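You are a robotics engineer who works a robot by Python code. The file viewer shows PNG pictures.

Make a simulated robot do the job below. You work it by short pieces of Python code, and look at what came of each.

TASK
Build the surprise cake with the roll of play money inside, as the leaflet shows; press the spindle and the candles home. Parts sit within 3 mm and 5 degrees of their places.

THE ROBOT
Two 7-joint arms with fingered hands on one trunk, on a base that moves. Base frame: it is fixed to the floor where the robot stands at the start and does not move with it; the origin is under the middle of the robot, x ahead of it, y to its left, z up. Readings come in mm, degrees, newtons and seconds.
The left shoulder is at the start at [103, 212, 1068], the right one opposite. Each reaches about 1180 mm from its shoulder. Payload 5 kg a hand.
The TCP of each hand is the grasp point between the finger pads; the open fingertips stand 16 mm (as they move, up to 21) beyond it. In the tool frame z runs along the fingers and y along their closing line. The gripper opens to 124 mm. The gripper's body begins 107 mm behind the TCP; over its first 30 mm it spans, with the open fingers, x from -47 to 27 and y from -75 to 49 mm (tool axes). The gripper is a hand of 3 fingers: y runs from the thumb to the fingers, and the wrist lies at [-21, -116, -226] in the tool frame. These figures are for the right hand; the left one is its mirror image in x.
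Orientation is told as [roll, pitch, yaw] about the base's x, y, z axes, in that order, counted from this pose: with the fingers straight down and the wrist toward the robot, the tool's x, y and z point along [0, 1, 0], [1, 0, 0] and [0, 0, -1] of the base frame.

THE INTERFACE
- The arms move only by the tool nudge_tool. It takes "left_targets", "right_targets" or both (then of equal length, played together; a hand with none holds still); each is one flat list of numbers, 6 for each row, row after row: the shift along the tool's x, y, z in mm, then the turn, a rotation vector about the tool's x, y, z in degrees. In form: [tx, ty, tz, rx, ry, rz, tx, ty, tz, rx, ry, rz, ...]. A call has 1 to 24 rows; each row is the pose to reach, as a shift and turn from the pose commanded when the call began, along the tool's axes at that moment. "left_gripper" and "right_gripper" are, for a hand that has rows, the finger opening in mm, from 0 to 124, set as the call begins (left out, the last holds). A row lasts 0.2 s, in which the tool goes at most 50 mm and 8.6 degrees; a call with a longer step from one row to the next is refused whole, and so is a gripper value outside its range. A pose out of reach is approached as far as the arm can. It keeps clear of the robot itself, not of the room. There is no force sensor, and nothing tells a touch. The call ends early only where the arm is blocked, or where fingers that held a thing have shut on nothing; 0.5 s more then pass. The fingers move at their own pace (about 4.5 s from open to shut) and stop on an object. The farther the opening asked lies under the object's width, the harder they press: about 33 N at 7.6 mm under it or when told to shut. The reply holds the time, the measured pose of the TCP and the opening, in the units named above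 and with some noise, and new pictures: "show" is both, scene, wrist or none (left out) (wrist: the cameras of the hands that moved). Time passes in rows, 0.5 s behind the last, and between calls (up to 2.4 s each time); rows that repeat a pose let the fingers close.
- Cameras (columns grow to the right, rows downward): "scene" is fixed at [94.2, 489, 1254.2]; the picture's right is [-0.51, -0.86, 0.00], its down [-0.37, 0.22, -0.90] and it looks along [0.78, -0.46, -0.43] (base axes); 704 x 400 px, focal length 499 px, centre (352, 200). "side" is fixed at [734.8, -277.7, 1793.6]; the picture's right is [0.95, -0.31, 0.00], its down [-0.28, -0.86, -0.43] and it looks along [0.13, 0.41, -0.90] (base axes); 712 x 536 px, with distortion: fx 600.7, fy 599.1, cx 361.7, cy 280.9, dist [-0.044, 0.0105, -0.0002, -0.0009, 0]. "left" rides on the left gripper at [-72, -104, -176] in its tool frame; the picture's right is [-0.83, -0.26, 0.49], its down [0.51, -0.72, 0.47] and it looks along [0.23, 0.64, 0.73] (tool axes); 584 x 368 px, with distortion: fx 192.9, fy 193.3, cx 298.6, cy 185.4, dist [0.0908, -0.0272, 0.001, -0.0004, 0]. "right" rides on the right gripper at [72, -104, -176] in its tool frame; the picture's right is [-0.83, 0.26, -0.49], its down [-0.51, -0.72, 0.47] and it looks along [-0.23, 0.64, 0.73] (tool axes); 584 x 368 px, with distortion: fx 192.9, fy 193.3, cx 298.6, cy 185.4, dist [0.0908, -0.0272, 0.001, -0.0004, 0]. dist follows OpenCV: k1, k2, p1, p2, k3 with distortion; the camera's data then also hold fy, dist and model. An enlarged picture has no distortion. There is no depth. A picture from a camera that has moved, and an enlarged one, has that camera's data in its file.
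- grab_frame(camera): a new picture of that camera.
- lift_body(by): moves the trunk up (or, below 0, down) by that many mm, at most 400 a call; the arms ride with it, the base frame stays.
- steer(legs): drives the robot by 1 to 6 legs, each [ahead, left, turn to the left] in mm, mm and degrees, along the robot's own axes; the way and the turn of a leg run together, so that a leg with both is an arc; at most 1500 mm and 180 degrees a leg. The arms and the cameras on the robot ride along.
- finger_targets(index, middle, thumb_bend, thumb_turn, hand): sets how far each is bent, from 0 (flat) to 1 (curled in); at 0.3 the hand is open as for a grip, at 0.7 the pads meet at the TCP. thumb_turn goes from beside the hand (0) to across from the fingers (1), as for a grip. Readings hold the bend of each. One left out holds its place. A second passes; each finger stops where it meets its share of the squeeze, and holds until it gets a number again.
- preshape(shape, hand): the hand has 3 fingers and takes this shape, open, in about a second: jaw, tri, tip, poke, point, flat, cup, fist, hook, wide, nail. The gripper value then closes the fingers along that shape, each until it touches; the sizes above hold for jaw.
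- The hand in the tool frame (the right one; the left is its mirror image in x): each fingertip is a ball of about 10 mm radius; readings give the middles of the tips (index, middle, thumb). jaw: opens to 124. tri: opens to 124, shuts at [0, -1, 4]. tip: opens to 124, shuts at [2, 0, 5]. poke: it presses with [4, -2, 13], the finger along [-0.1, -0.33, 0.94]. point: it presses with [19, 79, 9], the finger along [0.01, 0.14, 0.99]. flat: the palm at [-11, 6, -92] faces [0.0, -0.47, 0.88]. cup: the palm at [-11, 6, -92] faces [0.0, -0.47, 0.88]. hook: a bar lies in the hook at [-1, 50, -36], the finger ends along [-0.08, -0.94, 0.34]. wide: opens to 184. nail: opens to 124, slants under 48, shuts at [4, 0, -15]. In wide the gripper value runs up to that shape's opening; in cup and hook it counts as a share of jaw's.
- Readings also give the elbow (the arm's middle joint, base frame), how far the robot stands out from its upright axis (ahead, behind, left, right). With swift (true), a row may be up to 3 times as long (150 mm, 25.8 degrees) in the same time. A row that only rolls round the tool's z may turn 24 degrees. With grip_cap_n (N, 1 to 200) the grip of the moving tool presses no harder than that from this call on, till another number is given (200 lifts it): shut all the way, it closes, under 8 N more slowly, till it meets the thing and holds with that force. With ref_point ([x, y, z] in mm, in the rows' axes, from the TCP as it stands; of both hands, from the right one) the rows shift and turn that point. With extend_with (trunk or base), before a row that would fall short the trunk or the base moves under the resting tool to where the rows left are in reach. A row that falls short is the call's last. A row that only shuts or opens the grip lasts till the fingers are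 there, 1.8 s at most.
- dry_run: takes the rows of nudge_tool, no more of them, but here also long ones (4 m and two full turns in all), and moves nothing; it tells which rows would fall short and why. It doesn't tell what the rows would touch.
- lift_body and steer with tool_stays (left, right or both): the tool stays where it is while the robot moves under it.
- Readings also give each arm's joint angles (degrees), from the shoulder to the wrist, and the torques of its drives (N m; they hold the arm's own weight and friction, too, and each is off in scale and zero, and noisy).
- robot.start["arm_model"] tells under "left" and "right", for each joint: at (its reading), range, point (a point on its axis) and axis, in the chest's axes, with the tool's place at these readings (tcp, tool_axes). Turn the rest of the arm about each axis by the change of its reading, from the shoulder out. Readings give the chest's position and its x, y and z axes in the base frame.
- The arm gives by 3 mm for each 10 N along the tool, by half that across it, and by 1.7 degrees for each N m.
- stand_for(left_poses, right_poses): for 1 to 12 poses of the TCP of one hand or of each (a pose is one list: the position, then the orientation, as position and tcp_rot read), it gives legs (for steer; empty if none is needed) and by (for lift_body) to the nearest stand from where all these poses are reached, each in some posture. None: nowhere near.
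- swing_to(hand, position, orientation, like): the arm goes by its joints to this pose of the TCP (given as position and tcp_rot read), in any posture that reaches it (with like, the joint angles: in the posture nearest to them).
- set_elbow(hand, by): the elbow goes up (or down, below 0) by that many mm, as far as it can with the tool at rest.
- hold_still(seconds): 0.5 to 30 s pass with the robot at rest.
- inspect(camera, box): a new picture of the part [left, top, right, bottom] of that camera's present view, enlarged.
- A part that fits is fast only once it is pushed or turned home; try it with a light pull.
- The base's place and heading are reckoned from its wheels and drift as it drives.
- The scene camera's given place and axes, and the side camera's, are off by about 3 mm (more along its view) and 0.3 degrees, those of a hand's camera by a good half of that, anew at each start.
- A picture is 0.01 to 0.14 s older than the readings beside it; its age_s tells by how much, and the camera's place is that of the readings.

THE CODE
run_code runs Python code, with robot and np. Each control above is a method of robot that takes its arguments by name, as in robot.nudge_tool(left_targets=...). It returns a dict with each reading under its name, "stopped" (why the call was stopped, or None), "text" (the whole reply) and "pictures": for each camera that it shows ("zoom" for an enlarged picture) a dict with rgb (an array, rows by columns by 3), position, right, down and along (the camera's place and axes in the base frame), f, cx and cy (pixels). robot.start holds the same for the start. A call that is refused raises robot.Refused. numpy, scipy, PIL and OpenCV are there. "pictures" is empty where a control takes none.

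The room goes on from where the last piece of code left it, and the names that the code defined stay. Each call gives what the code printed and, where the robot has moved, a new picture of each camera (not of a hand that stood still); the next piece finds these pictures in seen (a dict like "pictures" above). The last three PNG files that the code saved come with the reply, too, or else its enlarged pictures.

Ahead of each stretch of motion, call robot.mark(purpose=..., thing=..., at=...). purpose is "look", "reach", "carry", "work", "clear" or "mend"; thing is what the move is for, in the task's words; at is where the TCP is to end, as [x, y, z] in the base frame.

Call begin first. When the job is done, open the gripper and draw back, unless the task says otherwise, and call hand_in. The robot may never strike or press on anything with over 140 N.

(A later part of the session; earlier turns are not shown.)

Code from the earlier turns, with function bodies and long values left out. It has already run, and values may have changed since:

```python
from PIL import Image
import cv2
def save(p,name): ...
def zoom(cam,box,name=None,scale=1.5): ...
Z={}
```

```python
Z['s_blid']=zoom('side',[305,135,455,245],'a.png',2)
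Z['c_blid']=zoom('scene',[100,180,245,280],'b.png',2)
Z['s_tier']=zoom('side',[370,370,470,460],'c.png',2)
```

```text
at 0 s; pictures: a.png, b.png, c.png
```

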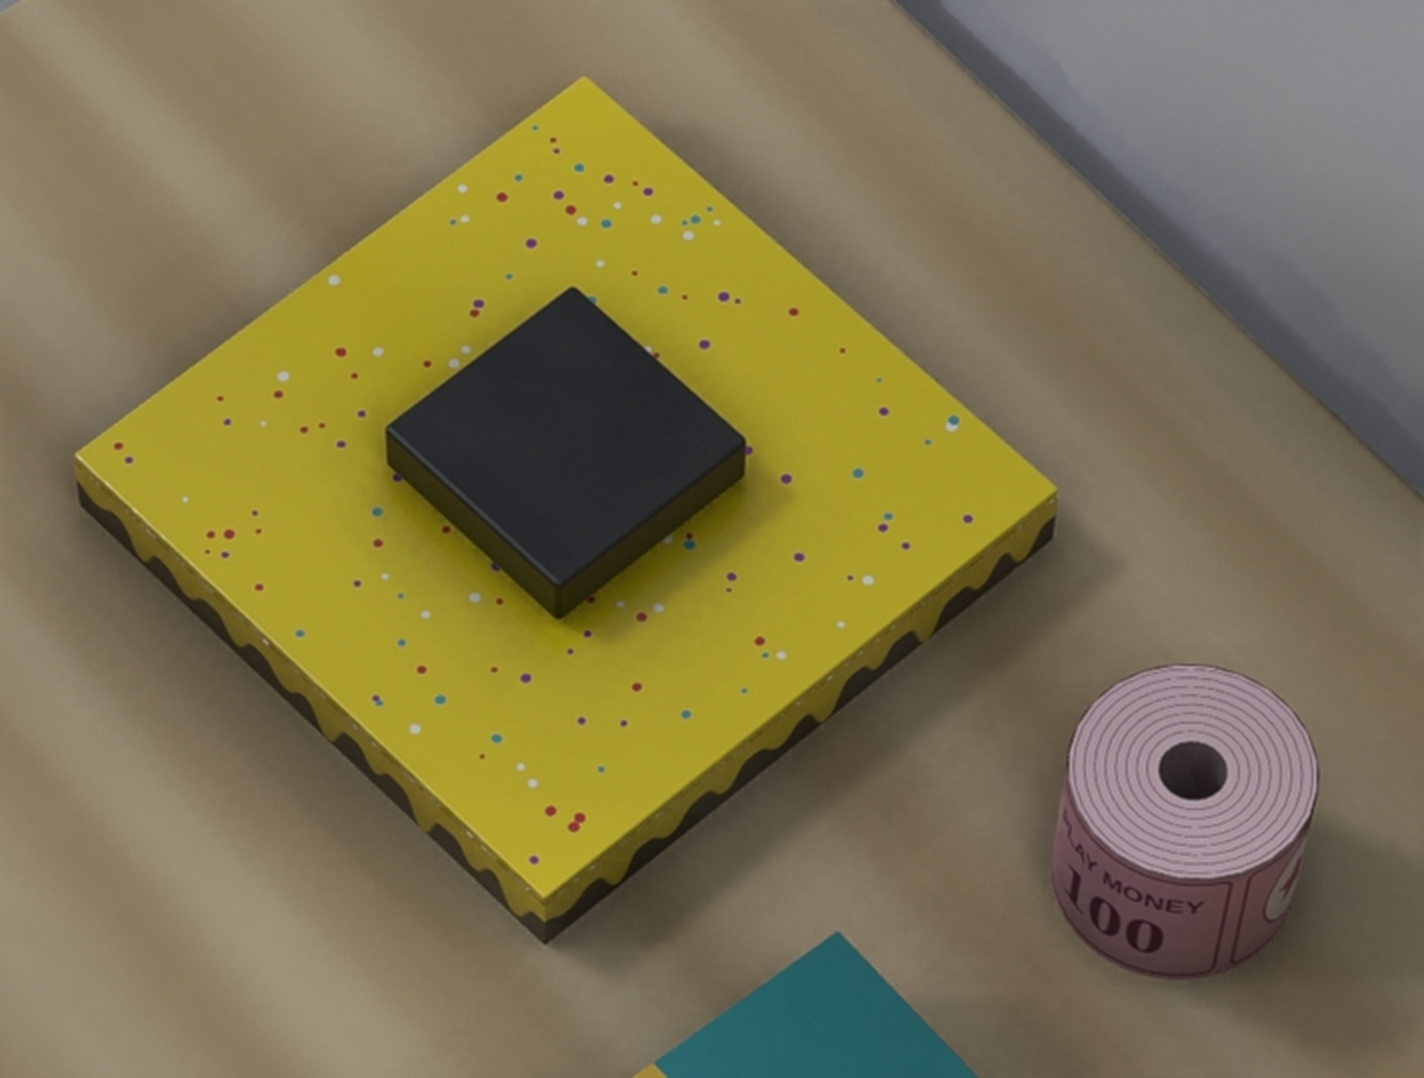

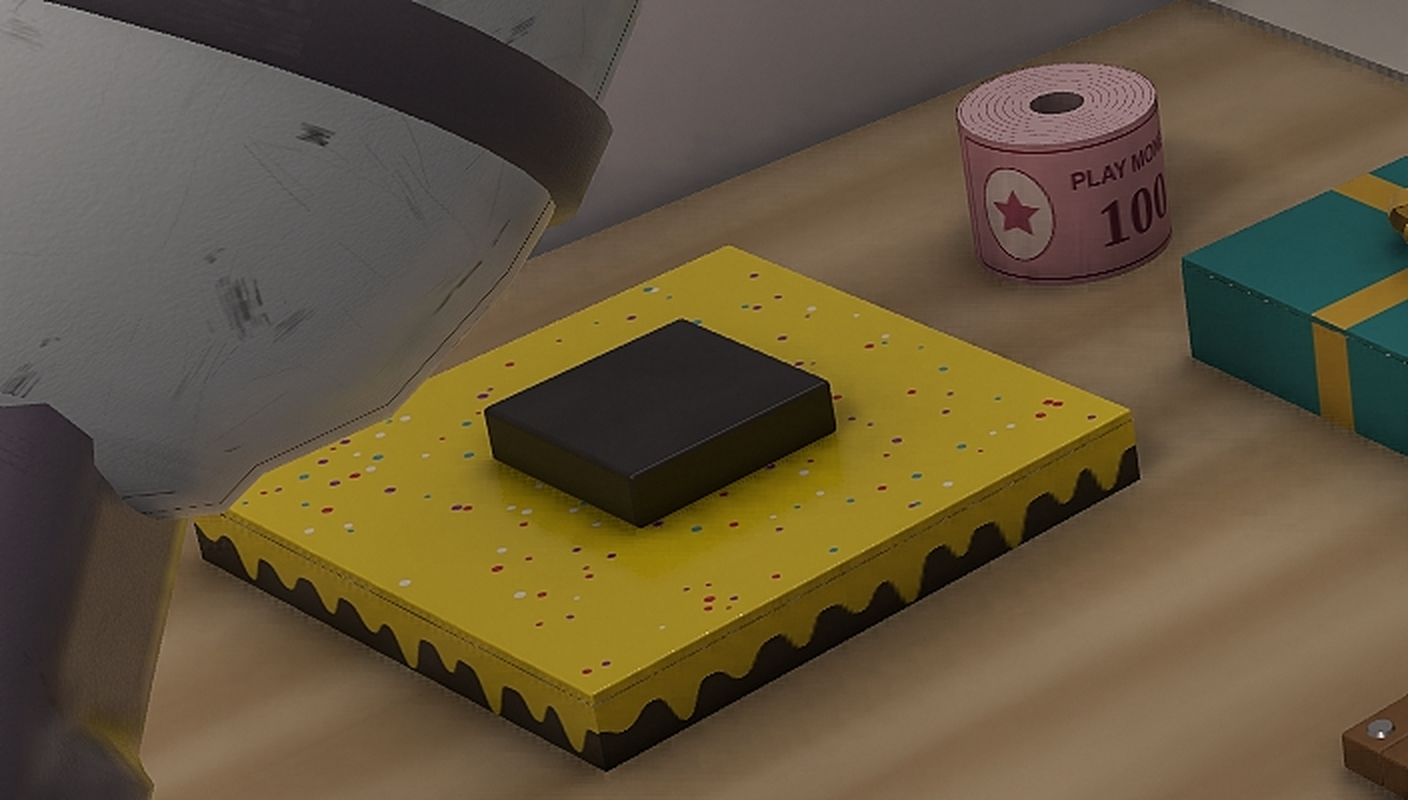

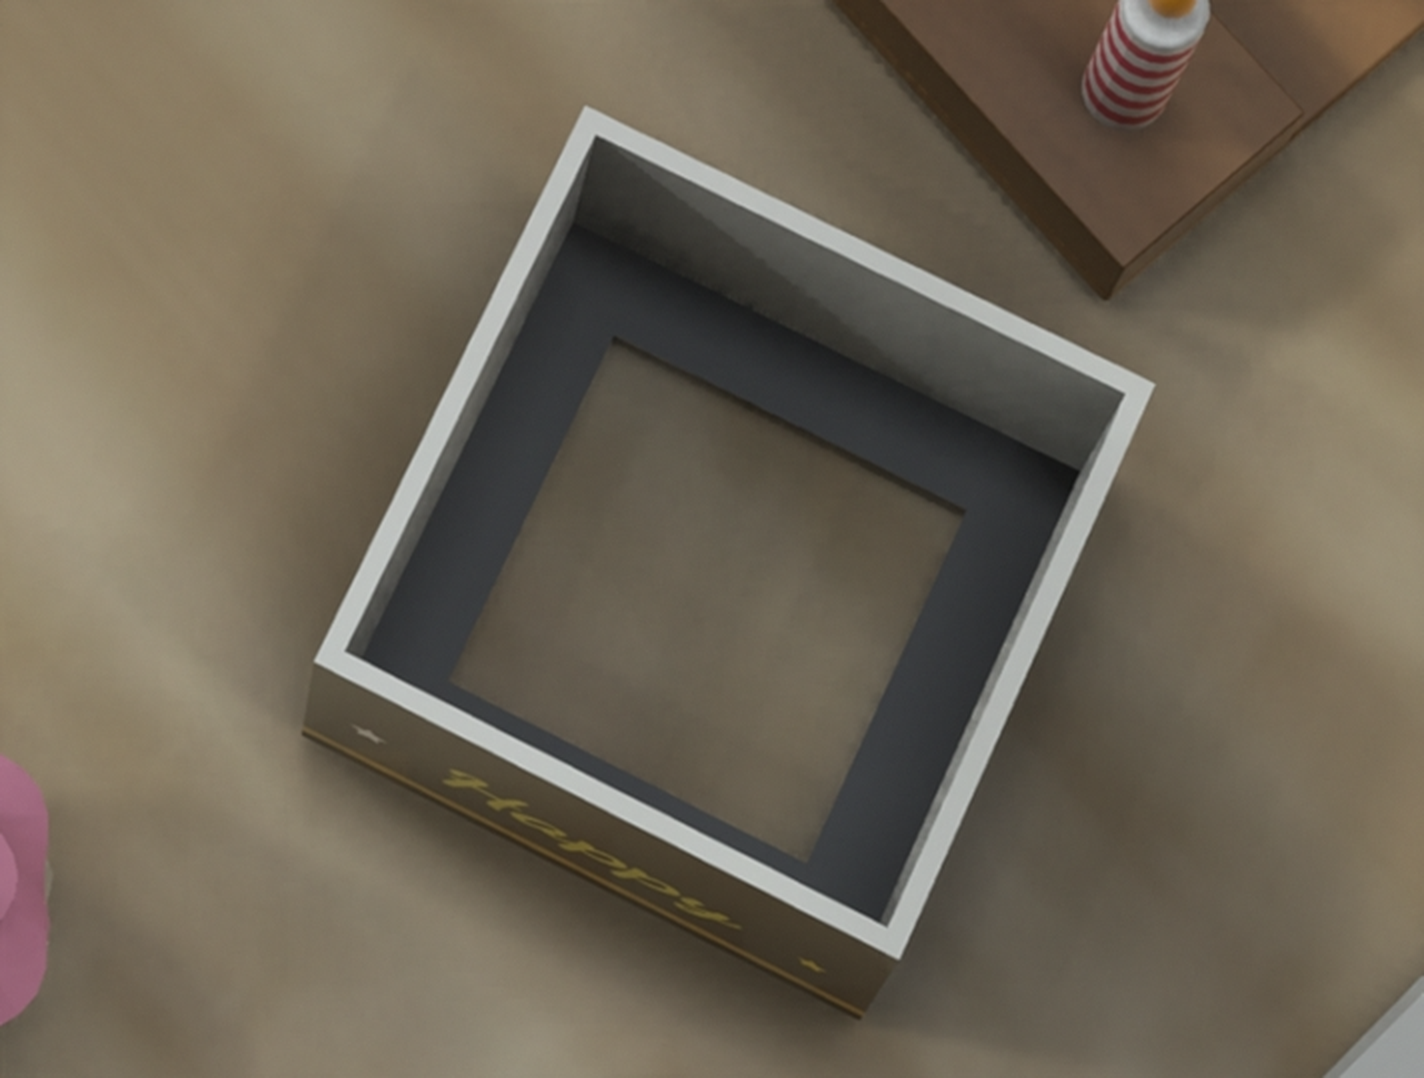

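```python
Z['c_tier']=zoom('scene',[360,160,460,230],'a.png',2)
Z['l_base']=zoom('left',[380,130,584,368],'b.png',2)
Z['r_base']=zoom('right',[0,0,280,220],'c.png',2)
for k,p in Z.items(): print(k,p['rgb'].shape,{a:b for a,b in p.items() if a!='rgb'})
```

```text
s_base (539, 712, 3) {'position': array([ 734.8, -277.7, 1793.6]), 'right': array([ 0.9515, -0.3077,  0.    ]), 'down': array([-0.2782, -0.8603, -0.4272]), 'along': array([ 0.1314,  0.4064, -0.9042]), 'f': 1947.7, 'cx': 605.7, 'cy': 133.3, 'age_s': 0.082}
c_base (400, 704, 3) {'position': array([  94.2,  489. , 1254.2]), 'right': array([-0.5071, -0.8619,  0.    ]), 'down': array([-0.3729,  0.2194, -0.9015]), 'along': array([ 0.777 , -0.4572, -0.4327]), 'f': 1535.9, 'cx': 396.6, 'cy': 0.0, 'age_s': 0.087}
s_rack (539, 712, 3) {'position': array([ 734.8, -277.7, 1793.6]), 'right': array([ 0.9515, -0.3077,  0.    ]), 'down': array([-0.2782, -0.8603, -0.4272]), 'along': array([ 0.1314,  0.4064, -0.9042]), 'f': 3058.6, 'cx': -18.9, 'cy': -72.0, 'age_s': 0.082}
c_rack (400, 704, 3) {'position': array([  94.2,  489. , 1254.2]), 'right': array([-0.5071, -0.8619,  0.    ]), 'down': array([-0.3729,  0.2194, -0.9015]), 'along': array([ 0.777 , -0.4572, -0.4327]), 'f': 2852.4, 'cx': 420.6, 'cy': 297.1, 'age_s': 0.087}
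s_slid (539, 712, 3) {'position': array([ 734.8, -277.7, 1793.6]), 'right': array([ 0.9515, -0.3077,  0.    ]), 'down': array([-0.2782, -0.8603, -0.4272]), 'along': array([ 0.1314,  0.4064, -0.9042]), 'f': 3569.9, 'cx': 1170.8, 'cy': 454.3, 'age_s': 0.082}
c_slid (400, 704, 3) {'position': array([  94.2,  489. , 1254.2]), 'right': array([-0.5071, -0.8619,  0.    ]), 'down': array([-0.3729,  0.2194, -0.9015]), 'along': array([ 0.777 , -0.4572, -0.4327]), 'f': 2735.2, 'cx': 869.8, 'cy': -504.1, 'age_s': 0.087}
s_blid (539, 712, 3) {'position': array([ 734.8, -277.7, 1793.6]), 'right': array([ 0.9515, -0.3077,  0.    ]), 'down': array([-0.2782, -0.8603, -0.4272]), 'along': array([ 0.1314,  0.4064, -0.9042]), 'f': 2841.7, 'cx': 268.7, 'cy': 701.9, 'age_s': 0.082}
c_blid (400, 704, 3) {'position': array([  94.2,  489. , 1254.2]), 'right': array([-0.5071, -0.8619,  0.    ]), 'down': array([-0.3729,  0.2194, -0.9015]), 'along': array([ 0.777 , -0.4572, -0.4327]), 'f': 1996.7, 'cx': 1070.0, 'cy': 80.0, 'age_s': 0.087}
s_tier (539, 712, 3) {'position': array([ 734.8, -277.7, 1793.6]), 'right': array([ 0.9515, -0.3077,  0.    ]), 'down': array([-0.2782, -0.8603, -0.4272]), 'along': array([ 0.1314,  0.4064, -0.9042]), 'f': 3549.7, 'cx': 9.1, 'cy': -528.7, 'age_s': 0.082}
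c_tier (400, 704, 3) {'position': array([  94.2,  489. , 1254.2]), 'right': array([-0.5071, -0.8619,  0.    ]), 'down': array([-0.3729,  0.2194, -0.9015]), 'along': array([ 0.777 , -0.4572, -0.4327]), 'f': 2852.4, 'cx': 20.6, 'cy': 228.6, 'age_s': 0.087}
l_base (372, 584, 3) {'position': array([ 631.2,  313. , 1212.1]), 'right': array([-0.2627, -0.8299, -0.4921]), 'down': array([-0.7219,  0.5075, -0.4706]), 'along': array([ 0.6402,  0.2317, -0.7324]), 'f': 313.2, 'cx': 89.7, 'cy': 88.0, 'age_s': 0.022}
r_base (372, 584, 3) {'position': array([ 551.4, -156. , 1232. ]), 'right': array([ 0.2627, -0.8297,  0.4926]), 'down': array([-0.7215, -0.5079, -0.4706]), 'along': array([ 0.6406, -0.2316, -0.7321]), 'f': 327.1, 'cx': 516.0, 'cy': 313.9, 'age_s': 0.046}
at 0 s; pictures: a.png, b.png, c.png
```

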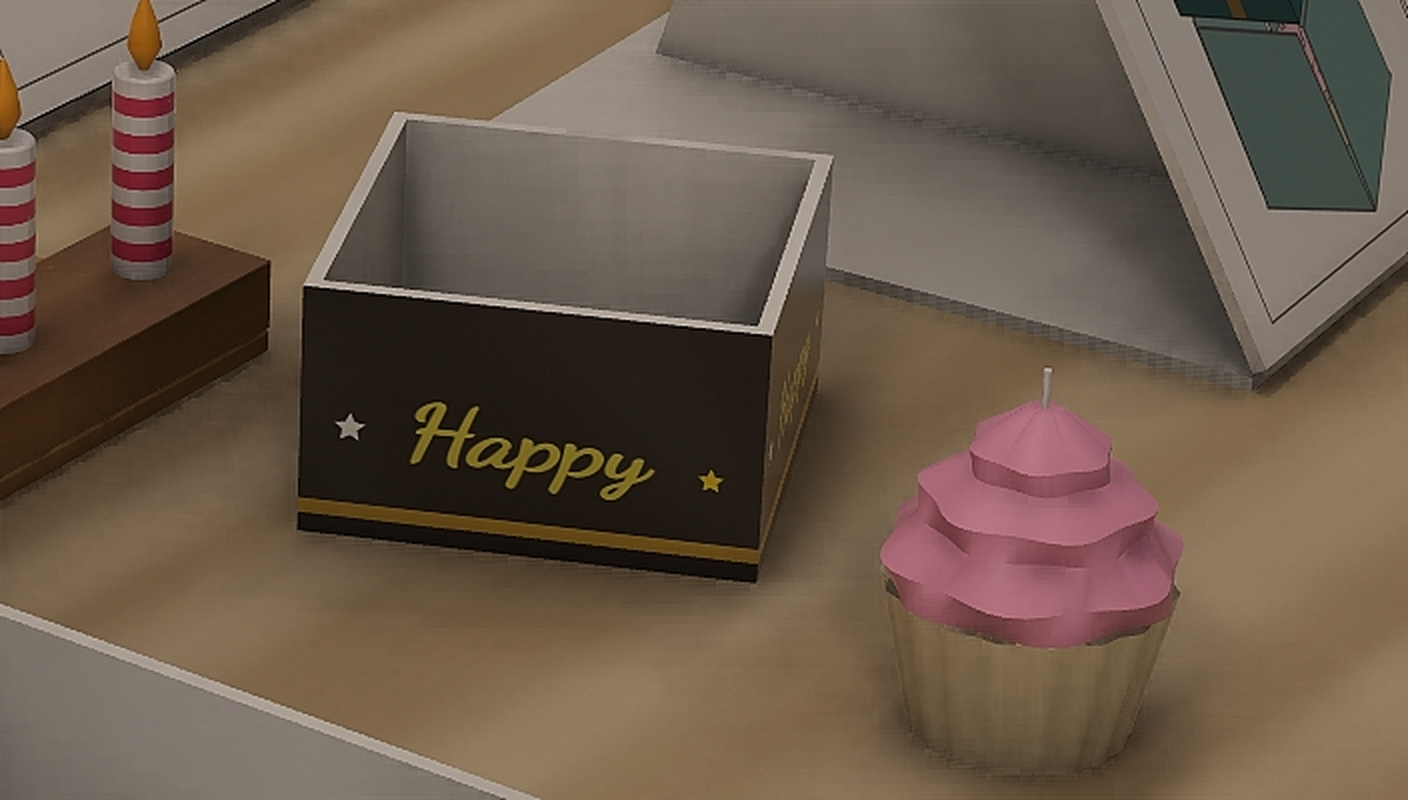

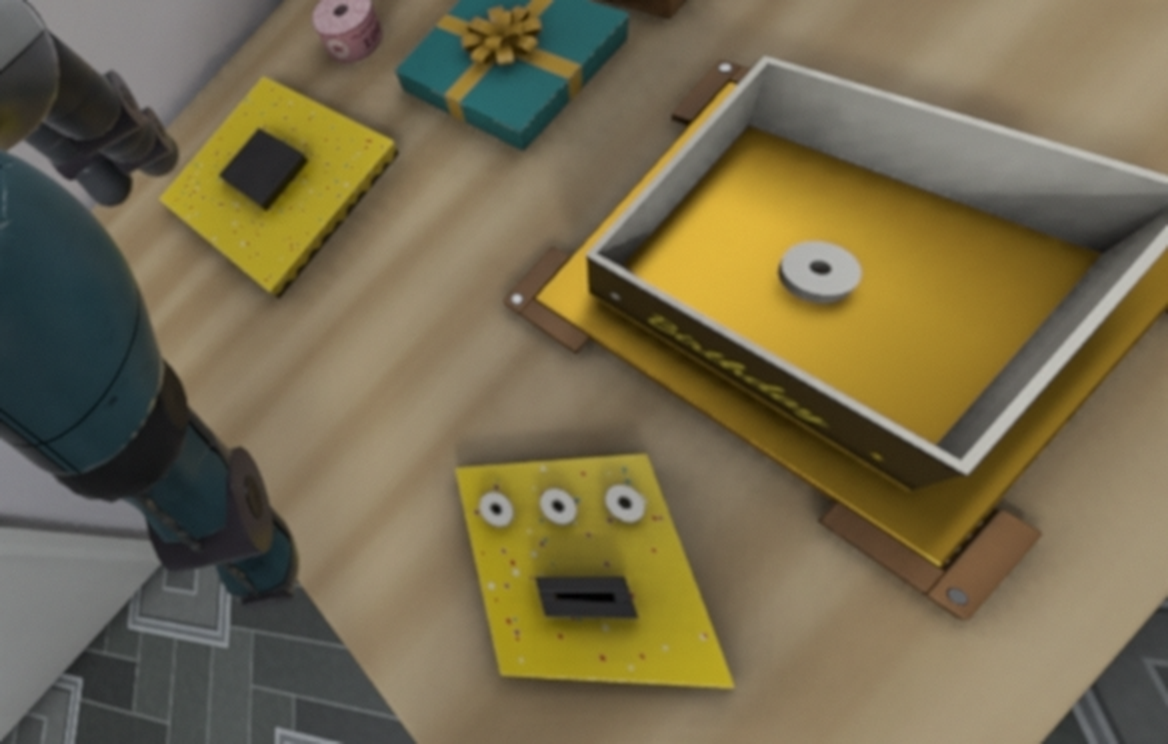

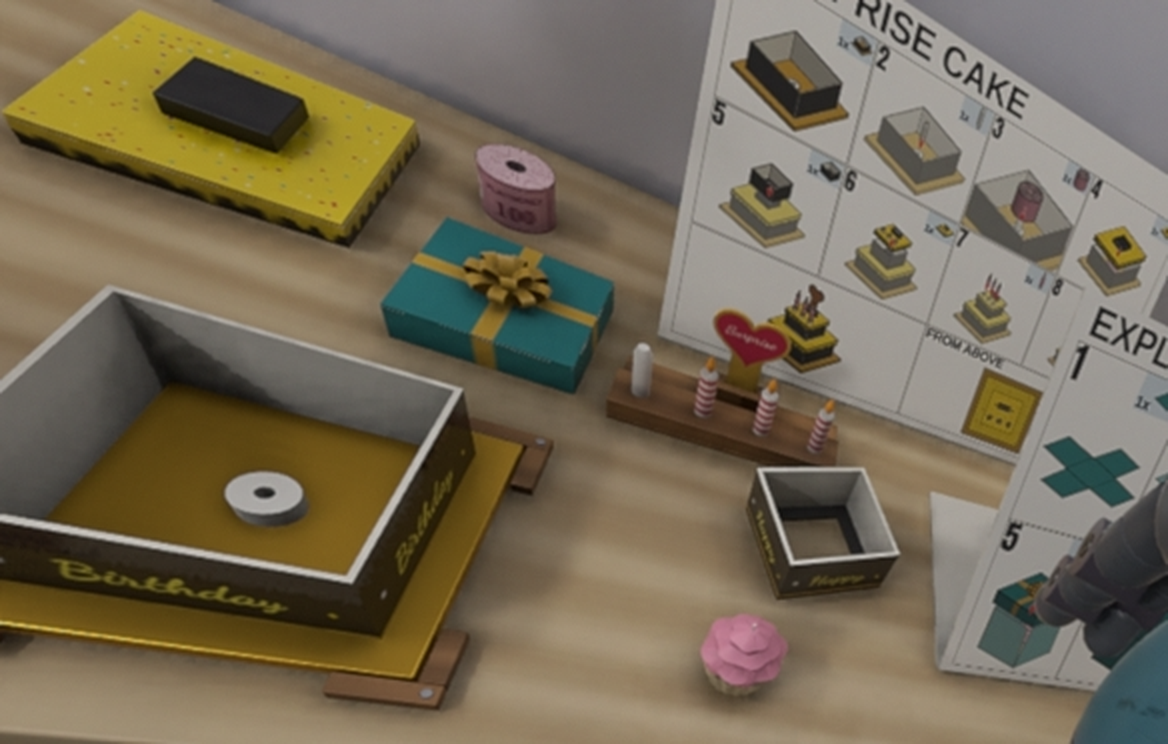

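```python
np.set_printoptions(precision=1,suppress=True,linewidth=160)
from scipy.spatial.transform import Rotation as Rot
from scipy.optimize import least_squares
def camR(p):
    M=np.array([p['right'],p['down'],p['along']],float).T
    U,_,Vt=np.linalg.svd(M); return U@Vt
def ray(p,u,v,s=2):
    d=camR(p)@np.array([(u/s-p['cx'])/p['f'],(v/s-p['cy'])/p['f'],1.0])
    return np.array(p['position'],float),d/np.linalg.norm(d)
def tri_rays(rays):
    A=np.zeros((3,3));b=np.zeros(3)
    for o,d in rays:
        M=np.eye(3)-np.outer(d,d);A+=M;b+=M@o
    x=np.linalg.solve(A,b)
    return x,[float(np.linalg.norm(np.cross(x-o,d))) for o,d in rays]
OBS={
'A':[('s_base',296,402),('c_base',755,419),('l_base',966,474)],
'B':[('s_base',724,101),('c_base',336,236),('l_base',588,256),('r_base',111,287)],
'C':[('s_base',1041,468),('c_base',680,45),('l_base',765,57),('r_base',463,390)],
'D':[('s_base',607,797),('c_base',1078,191),('r_base',353,583)],
'sock':[('s_base',689,501.5),('c_base',713,364),('l_base',820,268),('r_base',264,493)],
'sA':[('s_base',206,479),('c_base',776,725),('l_base',957,596)],
'sB':[('s_base',766,85),('c_base',209,437),('l_base',517,299)],
'sC':[('s_base',1190,567),('l_base',725,68),('r_base',541,441)],
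'sD':[('s_base',616,1010),('c_base',1206,371),('r_base',427,693)],
'plA':[('s_base',244,481),('c_base',767,698)],
'spin_top':[('s_rack',409,182),('c_rack',496,414),('r_base',643,346)],
'f1':[('s_rack',592,338),('c_rack',654,265)],
'f2':[('s_rack',776,534),('c_rack',804,193)],
'f3':[('s_rack',966,739),('c_rack',946,127)],
'rack1':[('s_rack',245,261),('c_rack',511,702)],
'rack2':[('s_rack',912,993),('c_rack',1070,398)],
'rack2b':[('s_rack',900,1025),('c_rack',1067,490)],
'rack0':[('s_rack',401,140),('c_rack',359,649)],
'hb1':[('s_rack',675,314),('c_rack',470,515)],
'hb0':[('s_rack',750,252),('c_rack',425,500)],
'hnotch':[('s_rack',869,284),('c_rack',561,168)],
'htip':[('s_rack',841,362),('c_rack',566,347)],
'h1':[('s_slid',809,319),('c_slid',439,187),('l_base',496,509)],
'h2':[('s_slid',794.5,479),('c_slid',665,156),('l_base',558,506)],
'h3':[('s_slid',780,643),('c_slid',887,124),('l_base',625,502)],
'sl1':[('s_slid',397,265),('c_slid',316,640),('l_base',500,676)],
'sl2':[('s_slid',966,258),('c_slid',313,167),('l_base',456,468)],
'sl3':[('s_slid',925,769),('c_slid',1002,71),('l_base',647,454)],
'sl4':[('s_slid',336,775),('c_slid',1086,519),('l_base',734,688)],
'sl4b':[('s_slid',359,817),('c_slid',1093,611)],
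'slot1':[('s_slid',507,361),('c_slid',530,369)],
'slot2':[('s_slid',606,360),('c_slid',523,288)],
'slot3':[('s_slid',585,571),('c_slid',827,244)],
'slot4':[('s_slid',484,572),('c_slid',836,323)],
'bl_far':[('s_blid',1057,489),('c_blid',727,245)],
'bl_r':[('s_blid',545,895),('c_blid',1131,409)],
'bl_near':[('s_blid',75,455),('c_blid',594,696)],
'bl_rb':[('s_blid',546,944),('c_blid',1140,478)],
'bl_nearb':[('s_blid',80,504),('c_blid',606,771)],
'k1':[('s_blid',573,287),('c_blid',484,410)],
'k2':[('s_blid',746,440),('c_blid',682,318)],
'k3':[('s_blid',559,584),('c_blid',830,382)],
'k4':[('s_blid',386,429),('c_blid',633,478)],
'k3b':[('s_blid',559,619),('c_blid',836,429)],
'roll':[('s_blid',1193,771),('c_blid',1056.5,102.5),('l_base',340,10),('r_base',516,166)],
't1':[('s_tier',586,106),('c_tier',303,286),('r_base',757,468)],
't2':[('s_tier',1155,384),('c_tier',396,112),('r_base',863,468)],
't3':[('s_tier',900,959),('c_tier',833,156),('r_base',899,556)],
't4':[('s_tier',315,660),('c_tier',772,335),('r_base',789,565)],
't4b':[('s_tier',302,736),('c_tier',757,582)],
}
P={}
for k,o in OBS.items():
    x,e=tri_rays([ray(Z[n],u,v) for n,u,v in o[:2]])
    xa,ea=tri_rays([ray(Z[n],u,v) for n,u,v in o])
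    P[k]=x
    print(k,x,np.array(e), (xa,np.array(ea)) if len(o)>2 else '')
```

```text
A [630.  184.3 847.7] [0. 0.] (array([627.3, 183.7, 849.5]), array([2.9, 1.9, 4. ]))
B [760.7 236.4 848. ] [0.2 0.2] (array([759.2, 234.8, 848.3]), array([1.8, 2.2, 5.1, 2.4]))
C [811.9 105.3 849.1] [0.2 0.2] (array([809.9, 104.2, 850.1]), array([1.7, 2.1, 4.4, 1.5]))
D [681.8  53.7 847.8] [0.2 0.2] (array([682.4,  53.8, 848.3]), array([0.8, 0.6, 1.3]))
sock [721.2 145.2 800.6] [0.3 0.3] (array([719.3, 144.2, 802. ]), array([1.7, 2.2, 5. , 2.3]))
sA [594.6 198.9 787. ] [0.3 0.3] (array([591.8, 198.2, 789.4]), array([2.9, 2.4, 4.3]))
sB [775.6 270.8 787.8] [0.6 0.6] (array([773.3, 269.8, 788.4]), array([2. , 2.3, 3.7]))
sC [844.2  87.2 789.2] [3.1 3.1] (array([844.6,  87.3, 791.5]), array([2.2, 4.2, 2.1]))
sD [666.4  17.7 787.3] [0.1 0.1] (array([667.1,  17.9, 787.7]), array([0.9, 0.7, 1.5]))
plA [604.6 195.4 786.6] [0.5 0.5] 
spin_top [926.2  69.8 843.2] [0.9 0.9] (array([926.1,  70.1, 843.7]), array([1.3, 0.7, 0.8]))
f1 [942.2  29.1 857.9] [0.6 0.6] 
f2 [958.4 -11.8 858.3] [0.4 0.4] 
f3 [974.7 -52.9 858.2] [0.4 0.4] 
rack1 [902.7  80.5 798.8] [0.7 0.7] 
rack2 [965.  -76.5 799.4] [0.4 0.4] 
rack2b [965.8 -76.8 778.9] [0.5 0.5] 
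rack0 [936.4  93.9 798.3] [0.7 0.7] 
hb1 [972.2  50.3 799.5] [3.4 3.4] 
hb0 [987.1  55.  798.8] [0.7 0.7] 
hnotch [988.2  23.5 860. ] [0.8 0.8] 
htip [988.3  23.4 823.3] [0.6 0.6] 
h1 [678.2 342.3 803.2] [0.5 0.5] (array([675.6, 341.6, 804.2]), array([2.4, 2. , 3.7]))
h2 [669.6 314.5 803.1] [0.4 0.4] (array([667. , 313.7, 804.3]), array([2.5, 2. , 3.8]))
h3 [661.1 286.7 803.1] [0.4 0.4] (array([658.5, 285.7, 804.5]), array([2.5, 2.2, 3.8]))
sl1 [616.2 379.4 792.3] [0.4 0.4] (array([613.3, 378.9, 794. ]), array([3. , 1.6, 3.8]))
sl2 [704.4 352.2 792.8] [0.5 0.5] (array([701.8, 351.2, 793.7]), array([2.3, 2.2, 3.8]))
sl3 [677.  263.8 792.8] [0.4 0.4] (array([674.3, 262.9, 794.2]), array([2.6, 2.3, 4. ]))
sl4 [589.  291.2 792.3] [0.2 0.2] (array([586. , 290.5, 794.4]), array([3.1, 1.9, 4.1]))
sl4b [588.9 291.  777.7] [0.3 0.3] 
slot1 [631.2 346.  808.5] [0.3 0.3] 
slot2 [646.3 341.5 808.6] [0.5 0.5] 
slot3 [635.2 305.3 808.5] [0.3 0.3] 
slot4 [620.2 310.  808.4] [0.4 0.4] 
bl_far [1049.1  339.4  798.3] [1.3 1.3] 
bl_r [916.3 278.1 798.1] [0.5 0.5] 
bl_near [855.3 411.  797.3] [0.6 0.6] 
bl_rb [916.5 277.8 779.2] [0.7 0.7] 
bl_nearb [855.1 411.4 778.9] [0.8 0.8] 
k1 [965.3 410.4 811.3] [1.1 1.1] 
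k2 [987.4 362.  811.9] [1. 1.] 
k3 [939.3 339.9 811.5] [0.6 0.6] 
k4 [917.1 388.  811.3] [0.9 0.9] 
k3b [939.4 340.  799. ] [0.9 0.9] 
roll [1044.9  254.   819.7] [1.1 1.1] (array([1043.9,  252.8,  819.3]), array([0.5, 2.6, 3.3, 0.7]))
t1 [895.5 -38.8 829. ] [0.5 0.5] (array([895.6, -38.7, 829.4]), array([0.8, 0.4, 0.7]))
t2 [956.3 -99.8 829.5] [0.5 0.5] (array([956. , -99.2, 829.8]), array([1. , 0.2, 0.9]))
t3 [ 895.6 -160.8  829. ] [0.5 0.5] (array([ 895.4, -160.4,  829.1]), array([0.8, 0.3, 0.6]))
t4 [834.5 -99.9 829. ] [0.4 0.4] (array([834.4, -99.2, 829.4]), array([1.1, 0.1, 1.1]))
t4b [ 834.6 -100.1  778.9] [0.5 0.5]
at 0 s; pictures: none, as the robot has not moved
```

```python
Z['s_lh']=zoom('side',[150,20,310,160],'a.png',2)
Z['c_rh']=zoom('scene',[490,0,660,120],'b.png',2)
p1=zoom('side',[605,255,650,290]); p2=zoom('side',[615,340,660,375]); p3=zoom('side',[665,395,710,430]); p4=zoom('side',[555,260,600,295])
im=np.vstack([np.hstack([p1['rgb'],p2['rgb']]),np.hstack([p3['rgb'],p4['rgb']])]); Image.fromarray(im.astype(np.uint8)).save('c.png')
```

```text
at 0 s; pictures: a.png, b.png, c.png
```

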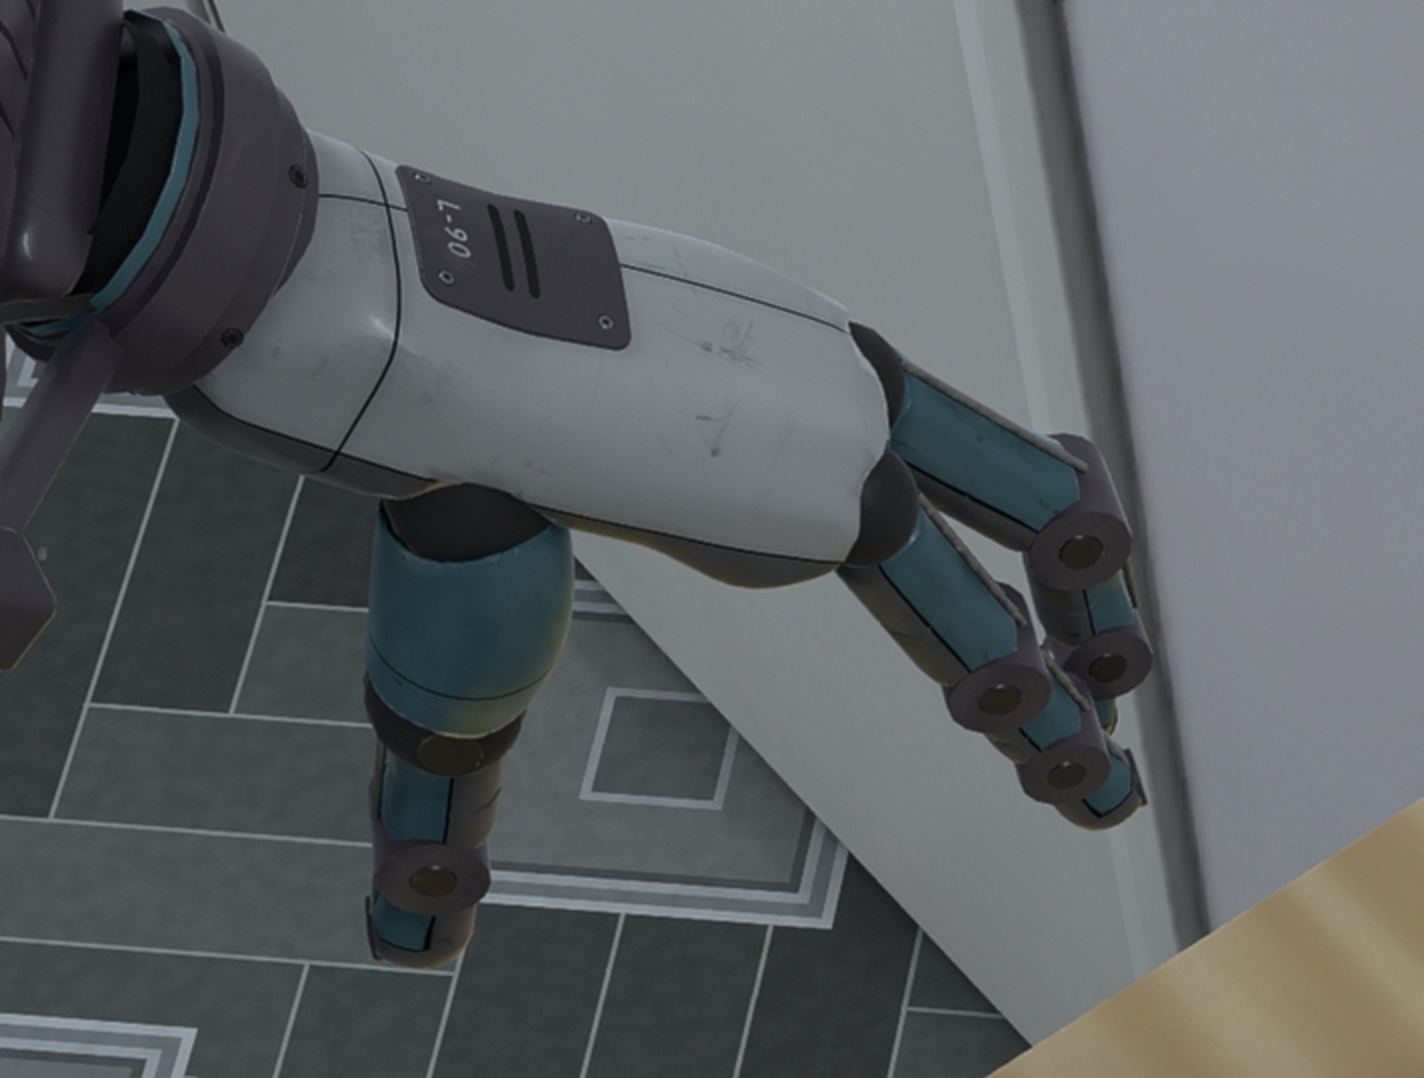

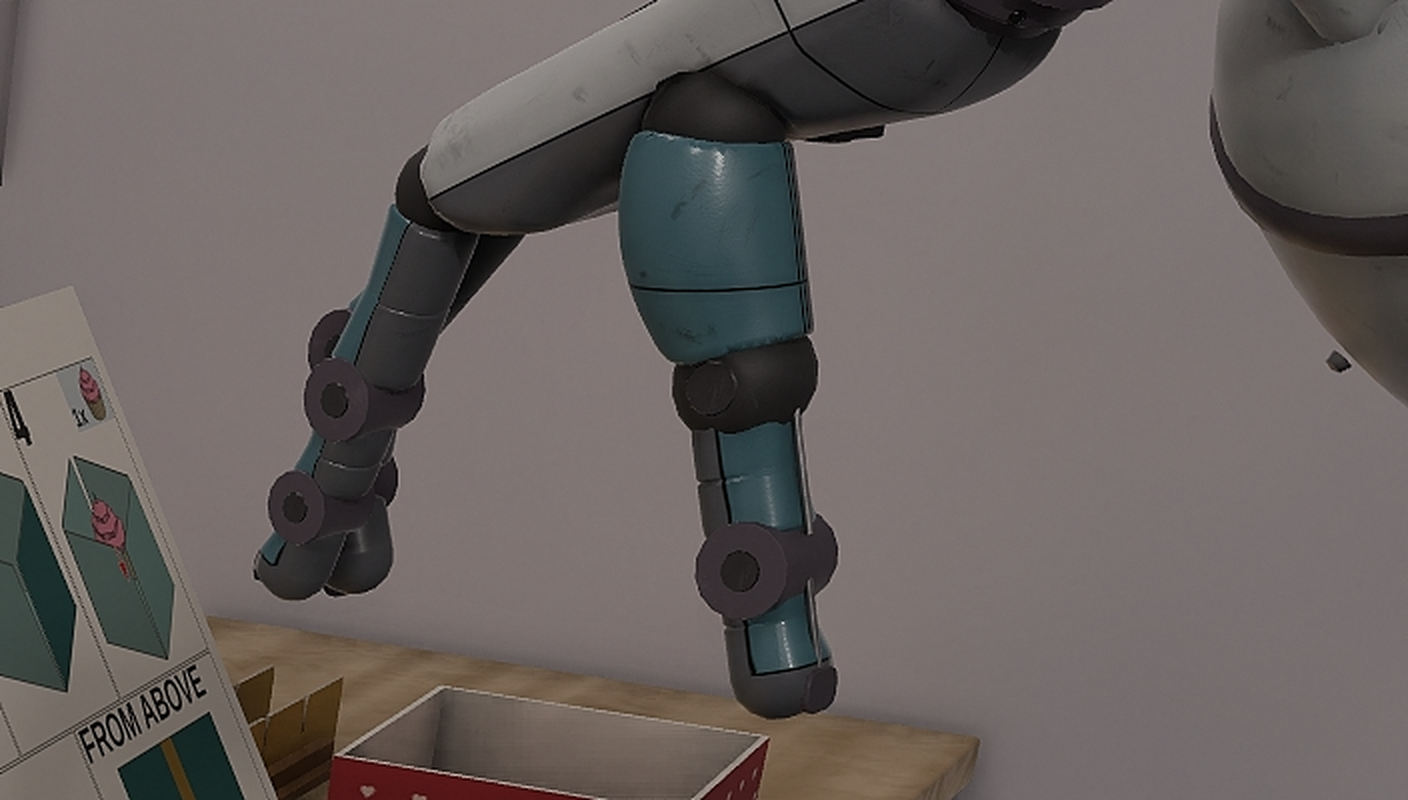

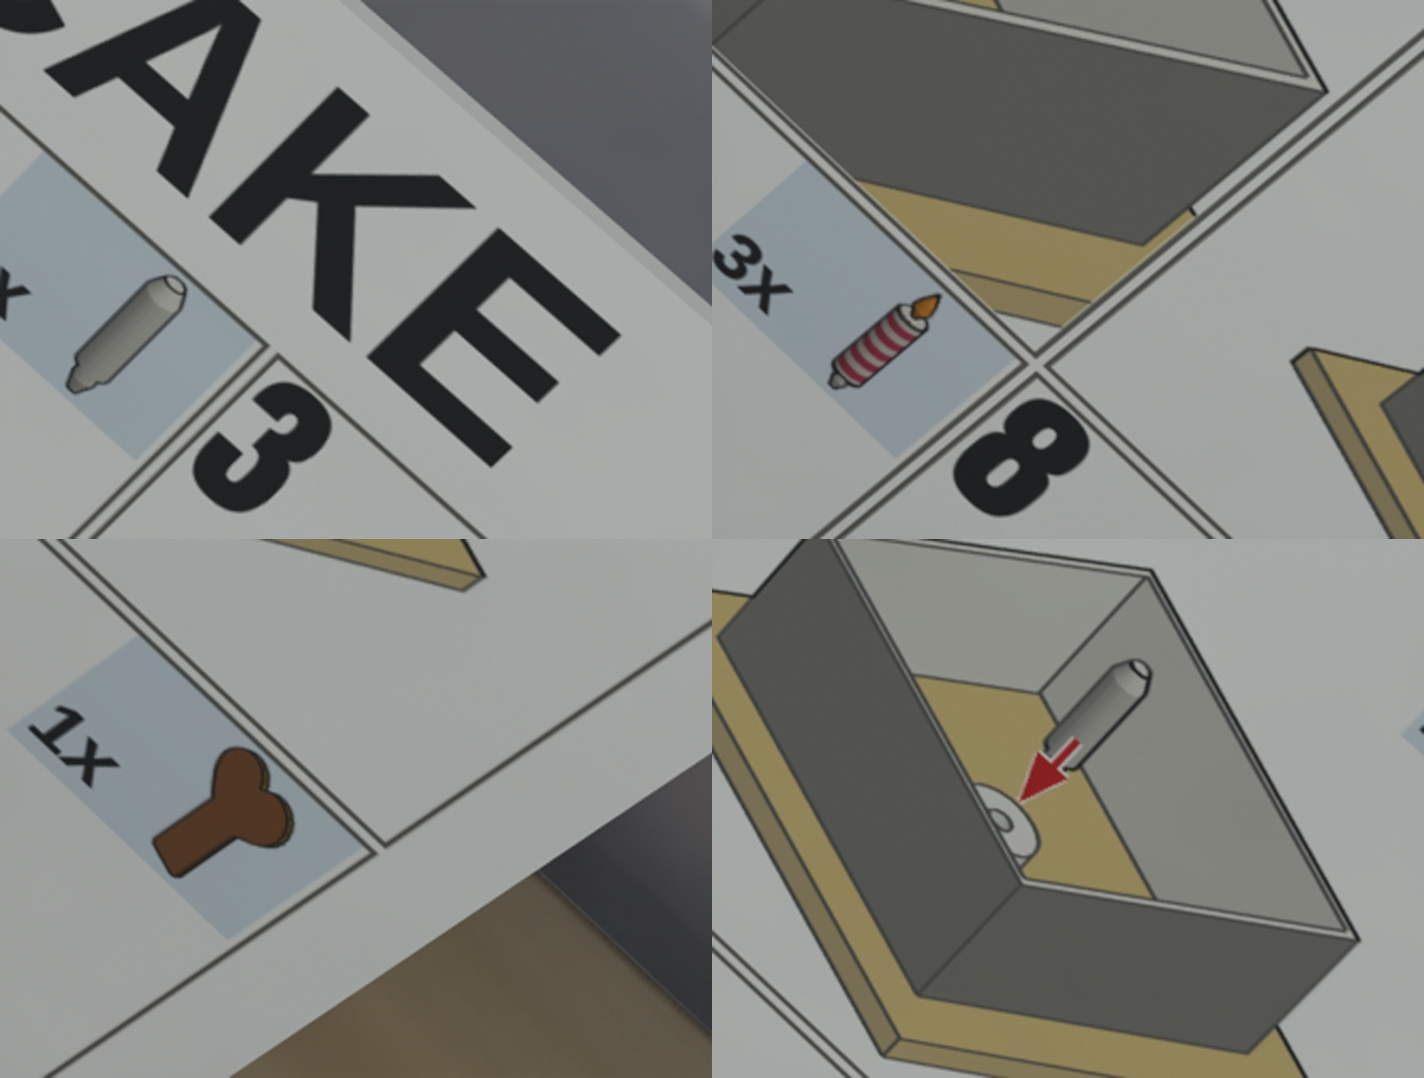

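```python
from PIL import ImageDraw
INTR={'scene':(499,499,352,200,np.zeros(5),704,400),
'side':(600.7,599.1,361.7,280.9,np.array([-0.044,0.0105,-0.0002,-0.0009,0]),712,536),
'left':(192.9,193.3,298.6,185.4,np.array([0.0908,-0.0272,0.001,-0.0004,0]),584,368),
'right':(192.9,193.3,298.6,185.4,np.array([0.0908,-0.0272,0.001,-0.0004,0]),584,368)}
CORR={c:np.zeros(6) for c in INTR}  # shift (camera axes), rotvec deg (camera axes)
def cpose(p,corr=None):
    c=(CORR if corr is None else corr)[p['cam']]
    R=camR(p)
    return np.array(p['position'],float)+R@c[:3], R@Rot.from_rotvec(c[3:],degrees=True).as_matrix()
def proj(p,X,corr=None):
    o,R=cpose(p,corr); q=(np.asarray(X,float)-o)@R
    return np.stack([p['f']*q[...,0]/q[...,2]+p['cx'],p['f']*q[...,1]/q[...,2]+p['cy']],-1)
def ray(p,u,v,s=2):
    o,R=cpose(p); d=R@np.array([(u/s-p['cx'])/p['f'],(v/s-p['cy'])/p['f'],1.0])
    return o,d/np.linalg.norm(d)
def onz(p,u,v,z,s=2):
    o,d=ray(p,u,v,s); return o+d*(z-o[2])/d[2]
for k,p in Z.items(): p['cam']={'s':'side','c':'scene','l':'left','r':'right'}[k[0]]
def frame(cam):
    p=robot.grab_frame(camera=cam)['pictures'][cam]; p['cam']=cam; return p
FIX={c:frame(c) for c in ('scene','side')}
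def rawpix(cam,X,p=None):
    if p is None: p=FIX[cam] if cam in FIX else frame(cam)
    o,R=cpose(p); q=(np.asarray(X,float)-o)@R
    fx,fy,cx,cy,d,W,H=INTR[cam]
    uv,_=cv2.projectPoints(q.reshape(-1,1,3),np.zeros(3),np.zeros(3),np.array([[fx,0,cx],[0,fy,cy],[0,0,1.]]),d)
    return uv.reshape(-1,2)[0]
def look(cam,X,mag=6,p=None):
    u,v=rawpix(cam,X,p); W,H=INTR[cam][5:]
    w,h=W/mag,H/mag
    l=min(max(u-w/2,0),W-w); t=min(max(v-h/2,0),H-h)
    q=robot.inspect(camera=cam,box=[int(round(l)),int(round(t)),int(round(l+w)),int(round(t+h))])['pictures']['zoom']; q['cam']=cam
    return q
def crop(p,c,half=40,s=3):
    x0,y0=int(round(c[0]))-half,int(round(c[1]))-half
    im=Image.fromarray(np.asarray(p['rgb']).astype(np.uint8)).crop((x0,y0,x0+2*half,y0+2*half)).resize((2*half*s,2*half*s),Image.BICUBIC)
    return im,(x0,y0)
FL=frame('left');FR=frame('right')
items=[('left',k) for k in ['sock','h1','h2','h3','sA','sB','roll','spin_top','A','B','C','t1']]+[('right',k) for k in ['sock','sD','roll','spin_top','B','C','D','t1','t2','t3','t4','k3']]
M=Image.new('RGB',(240*6,240*4)); CR=[]
for i,(c,k) in enumerate(items):
    p=look(c,P[k],6,FL if c=='left' else FR)
    im,o=crop(p,proj(p,P[k]))
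    ImageDraw.Draw(im).text((2,2),c+' '+k,fill=(255,0,0))
    M.paste(im,(240*(i%6),240*(i//6))); CR.append((p,o,k))
M.save('a.png'); print([ (round(p['f']),tuple(p['position'])) for p,o,k in CR][:4])
```

```text
[(1236, (np.float64(631.2), np.float64(313.0), np.float64(1212.1))), (1196, (np.float64(631.2), np.float64(313.0), np.float64(1212.1))), (1214, (np.float64(631.2), np.float64(313.0), np.float64(1212.1))), (1196, (np.float64(631.2), np.float64(313.0), np.float64(1212.1)))]
at 0 s; pictures: a.png
```

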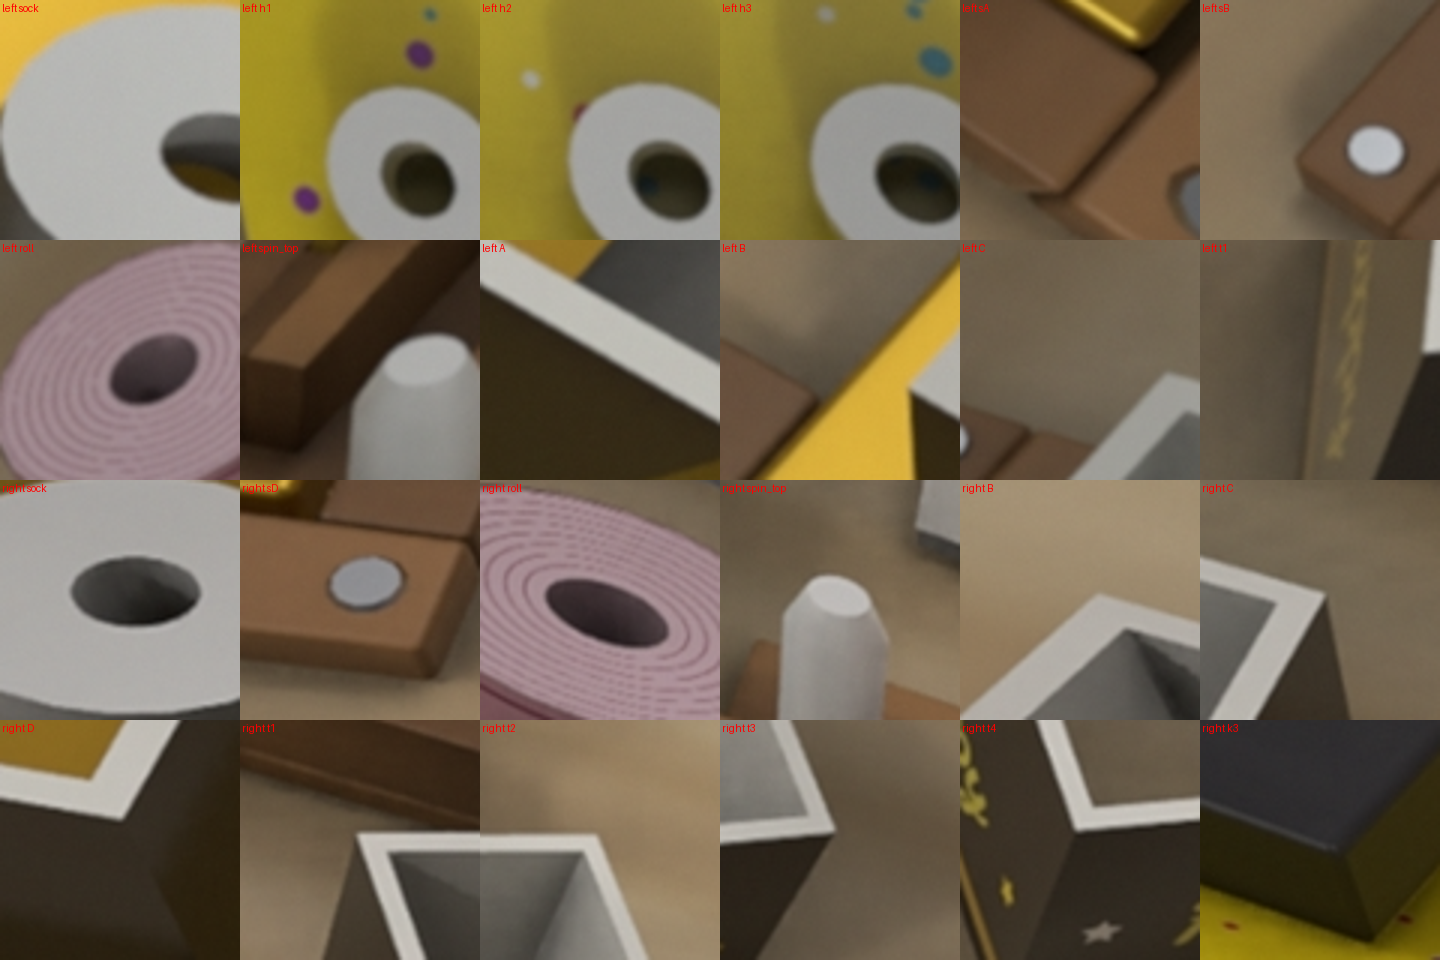

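```python
R0=np.array([[0,1,0],[1,0,0],[0,0,-1.]]).T
def Rof(rpy): return Rot.from_euler('xyz',rpy,degrees=True).as_matrix()@R0
def rpyof(R): return Rot.from_matrix(R@R0.T).as_euler('xyz',degrees=True)
S=robot.start
def tips(S,h): return np.array(S[h+'_position'])+np.array(S[h+'_fingertips'])@Rof(S[h+'_tcp_rot']).T
print(2*proj(Z['s_lh'],tips(S,'left'))); print(2*proj(Z['c_rh'],tips(S,'right')))
r=robot.grab_frame(camera='left'); print(r.keys()); print(r['text'])
picks={0:(222,157),1:(418.5,179),2:(669.5,181),3:(918,183),5:(1375.5,150),6:(154,369),7:(425,360),9:(909,388),10:(1168,372),11:(1423,353),
12:(135.5,591),13:(366,582),14:(607.5,613),15:(838,596),16:(1098,594),17:(1326,595),18:(122,820),19:(357,833),20:(597,834),21:(836,831),22:(1076,831),23:(1339,852)}
obs=[]
for k,o in OBS.items():
    if k in('hb1','sC'): continue
    for n,u,v in o[:2]: obs.append((Z[n],k,np.array([u/2,v/2]),0.5))
for i,(u,v) in picks.items():
    p,o,k=CR[i]; obs.append((p,k,np.array(o)+np.array([u-240*(i%6),v-240*(i//6)])/3,0.6))
keys=sorted({o[1] for o in obs}); cams=['scene','side','left','right']
sig={'scene':[3,3,5,.3,.3,.3],'side':[3,3,5,.3,.3,.3],'left':[1.8,1.8,3,.2,.2,.2],'right':[1.8,1.8,3,.2,.2,.2]}
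tl,tr=tips(S,'left'),tips(S,'right')
known=[(Z['s_lh'],tl[0],(1097,785)),(Z['s_lh'],tl[2],(421,919)),(Z['c_rh'],tr[0],(297,565)),(Z['c_rh'],tr[1],(356,560)),(Z['c_rh'],tr[2],(779,675))]
def res(x):
    c={n:x[6*i:6*i+6] for i,n in enumerate(cams)}; X={k:x[24+3*i:27+3*i] for i,k in enumerate(keys)}
    r=[c[n]/np.array(sig[n]) for n in cams]
    r+=[(proj(p,X[k],c)-uv)/s for p,k,uv,s in obs]
    r+=[(proj(p,Xk,c)-np.array(uv)/2)/2.5 for p,Xk,uv in known]
    return np.concatenate(r)
x0=np.concatenate([np.zeros(24)]+[P[k] for k in keys]); sol=least_squares(res,x0)
print(sol.cost,len(sol.fun)-len(x0)); print(np.round(sol.x[:24].reshape(4,6),2).tolist()); print(sol.fun[-10:])
cov=np.linalg.inv(sol.jac.T@sol.jac)
for i,k in enumerate(keys):
    if k in('sock','spin_top','roll','h2','t1','k3'): print(k,P[k],sol.x[24+3*i:27+3*i],np.sqrt(np.diag(cov))[24+3*i:27+3*i])
```

```text
[[1092.   781.9]
 [1060.1  700.7]
 [ 417.   911.3]]
[[287.1 564.5]
 [351.9 560.5]
 [773.9 667.2]]
dict_keys(['stopped', 'text', 'taken', 'pictures'])
taken
34.178330500816166 102
[[-1.95, -2.35, 2.12, -0.14, 0.11, -0.17], [-1.18, -2.39, 1.5, -0.06, -0.01, -0.01], [-1.28, -0.45, 5.1, 0.09, -0.2, -0.1], [0.94, 1.44, -1.41, 0.05, -0.2, 0.05]]
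[ 0.1  0.3  0.1 -0.6 -0.9  0.3  0.2  0.5  0.4 -0.6]
h2 [669.6 314.5 803.1] [668.6 314.8 804.7] [0.8 0.9 1.5]
k3 [939.3 339.9 811.5] [937.7 340.2 812. ] [1.1 1.  1.7]
roll [1044.9  254.   819.7] [1043.   254.6  819.8] [1.4 1.  1.7]
sock [721.2 145.2 800.6] [720.3 146.1 801.7] [0.8 0.7 1.4]
spin_top [926.2  69.8 843.2] [924.8  71.1 843.8] [1.2 0.7 1.4]
t1 [895.5 -38.8 829. ] [894.1 -37.4 829.8] [1.2 0.8 1.4]
at 0 s; pictures: none, as the robot has not moved
```

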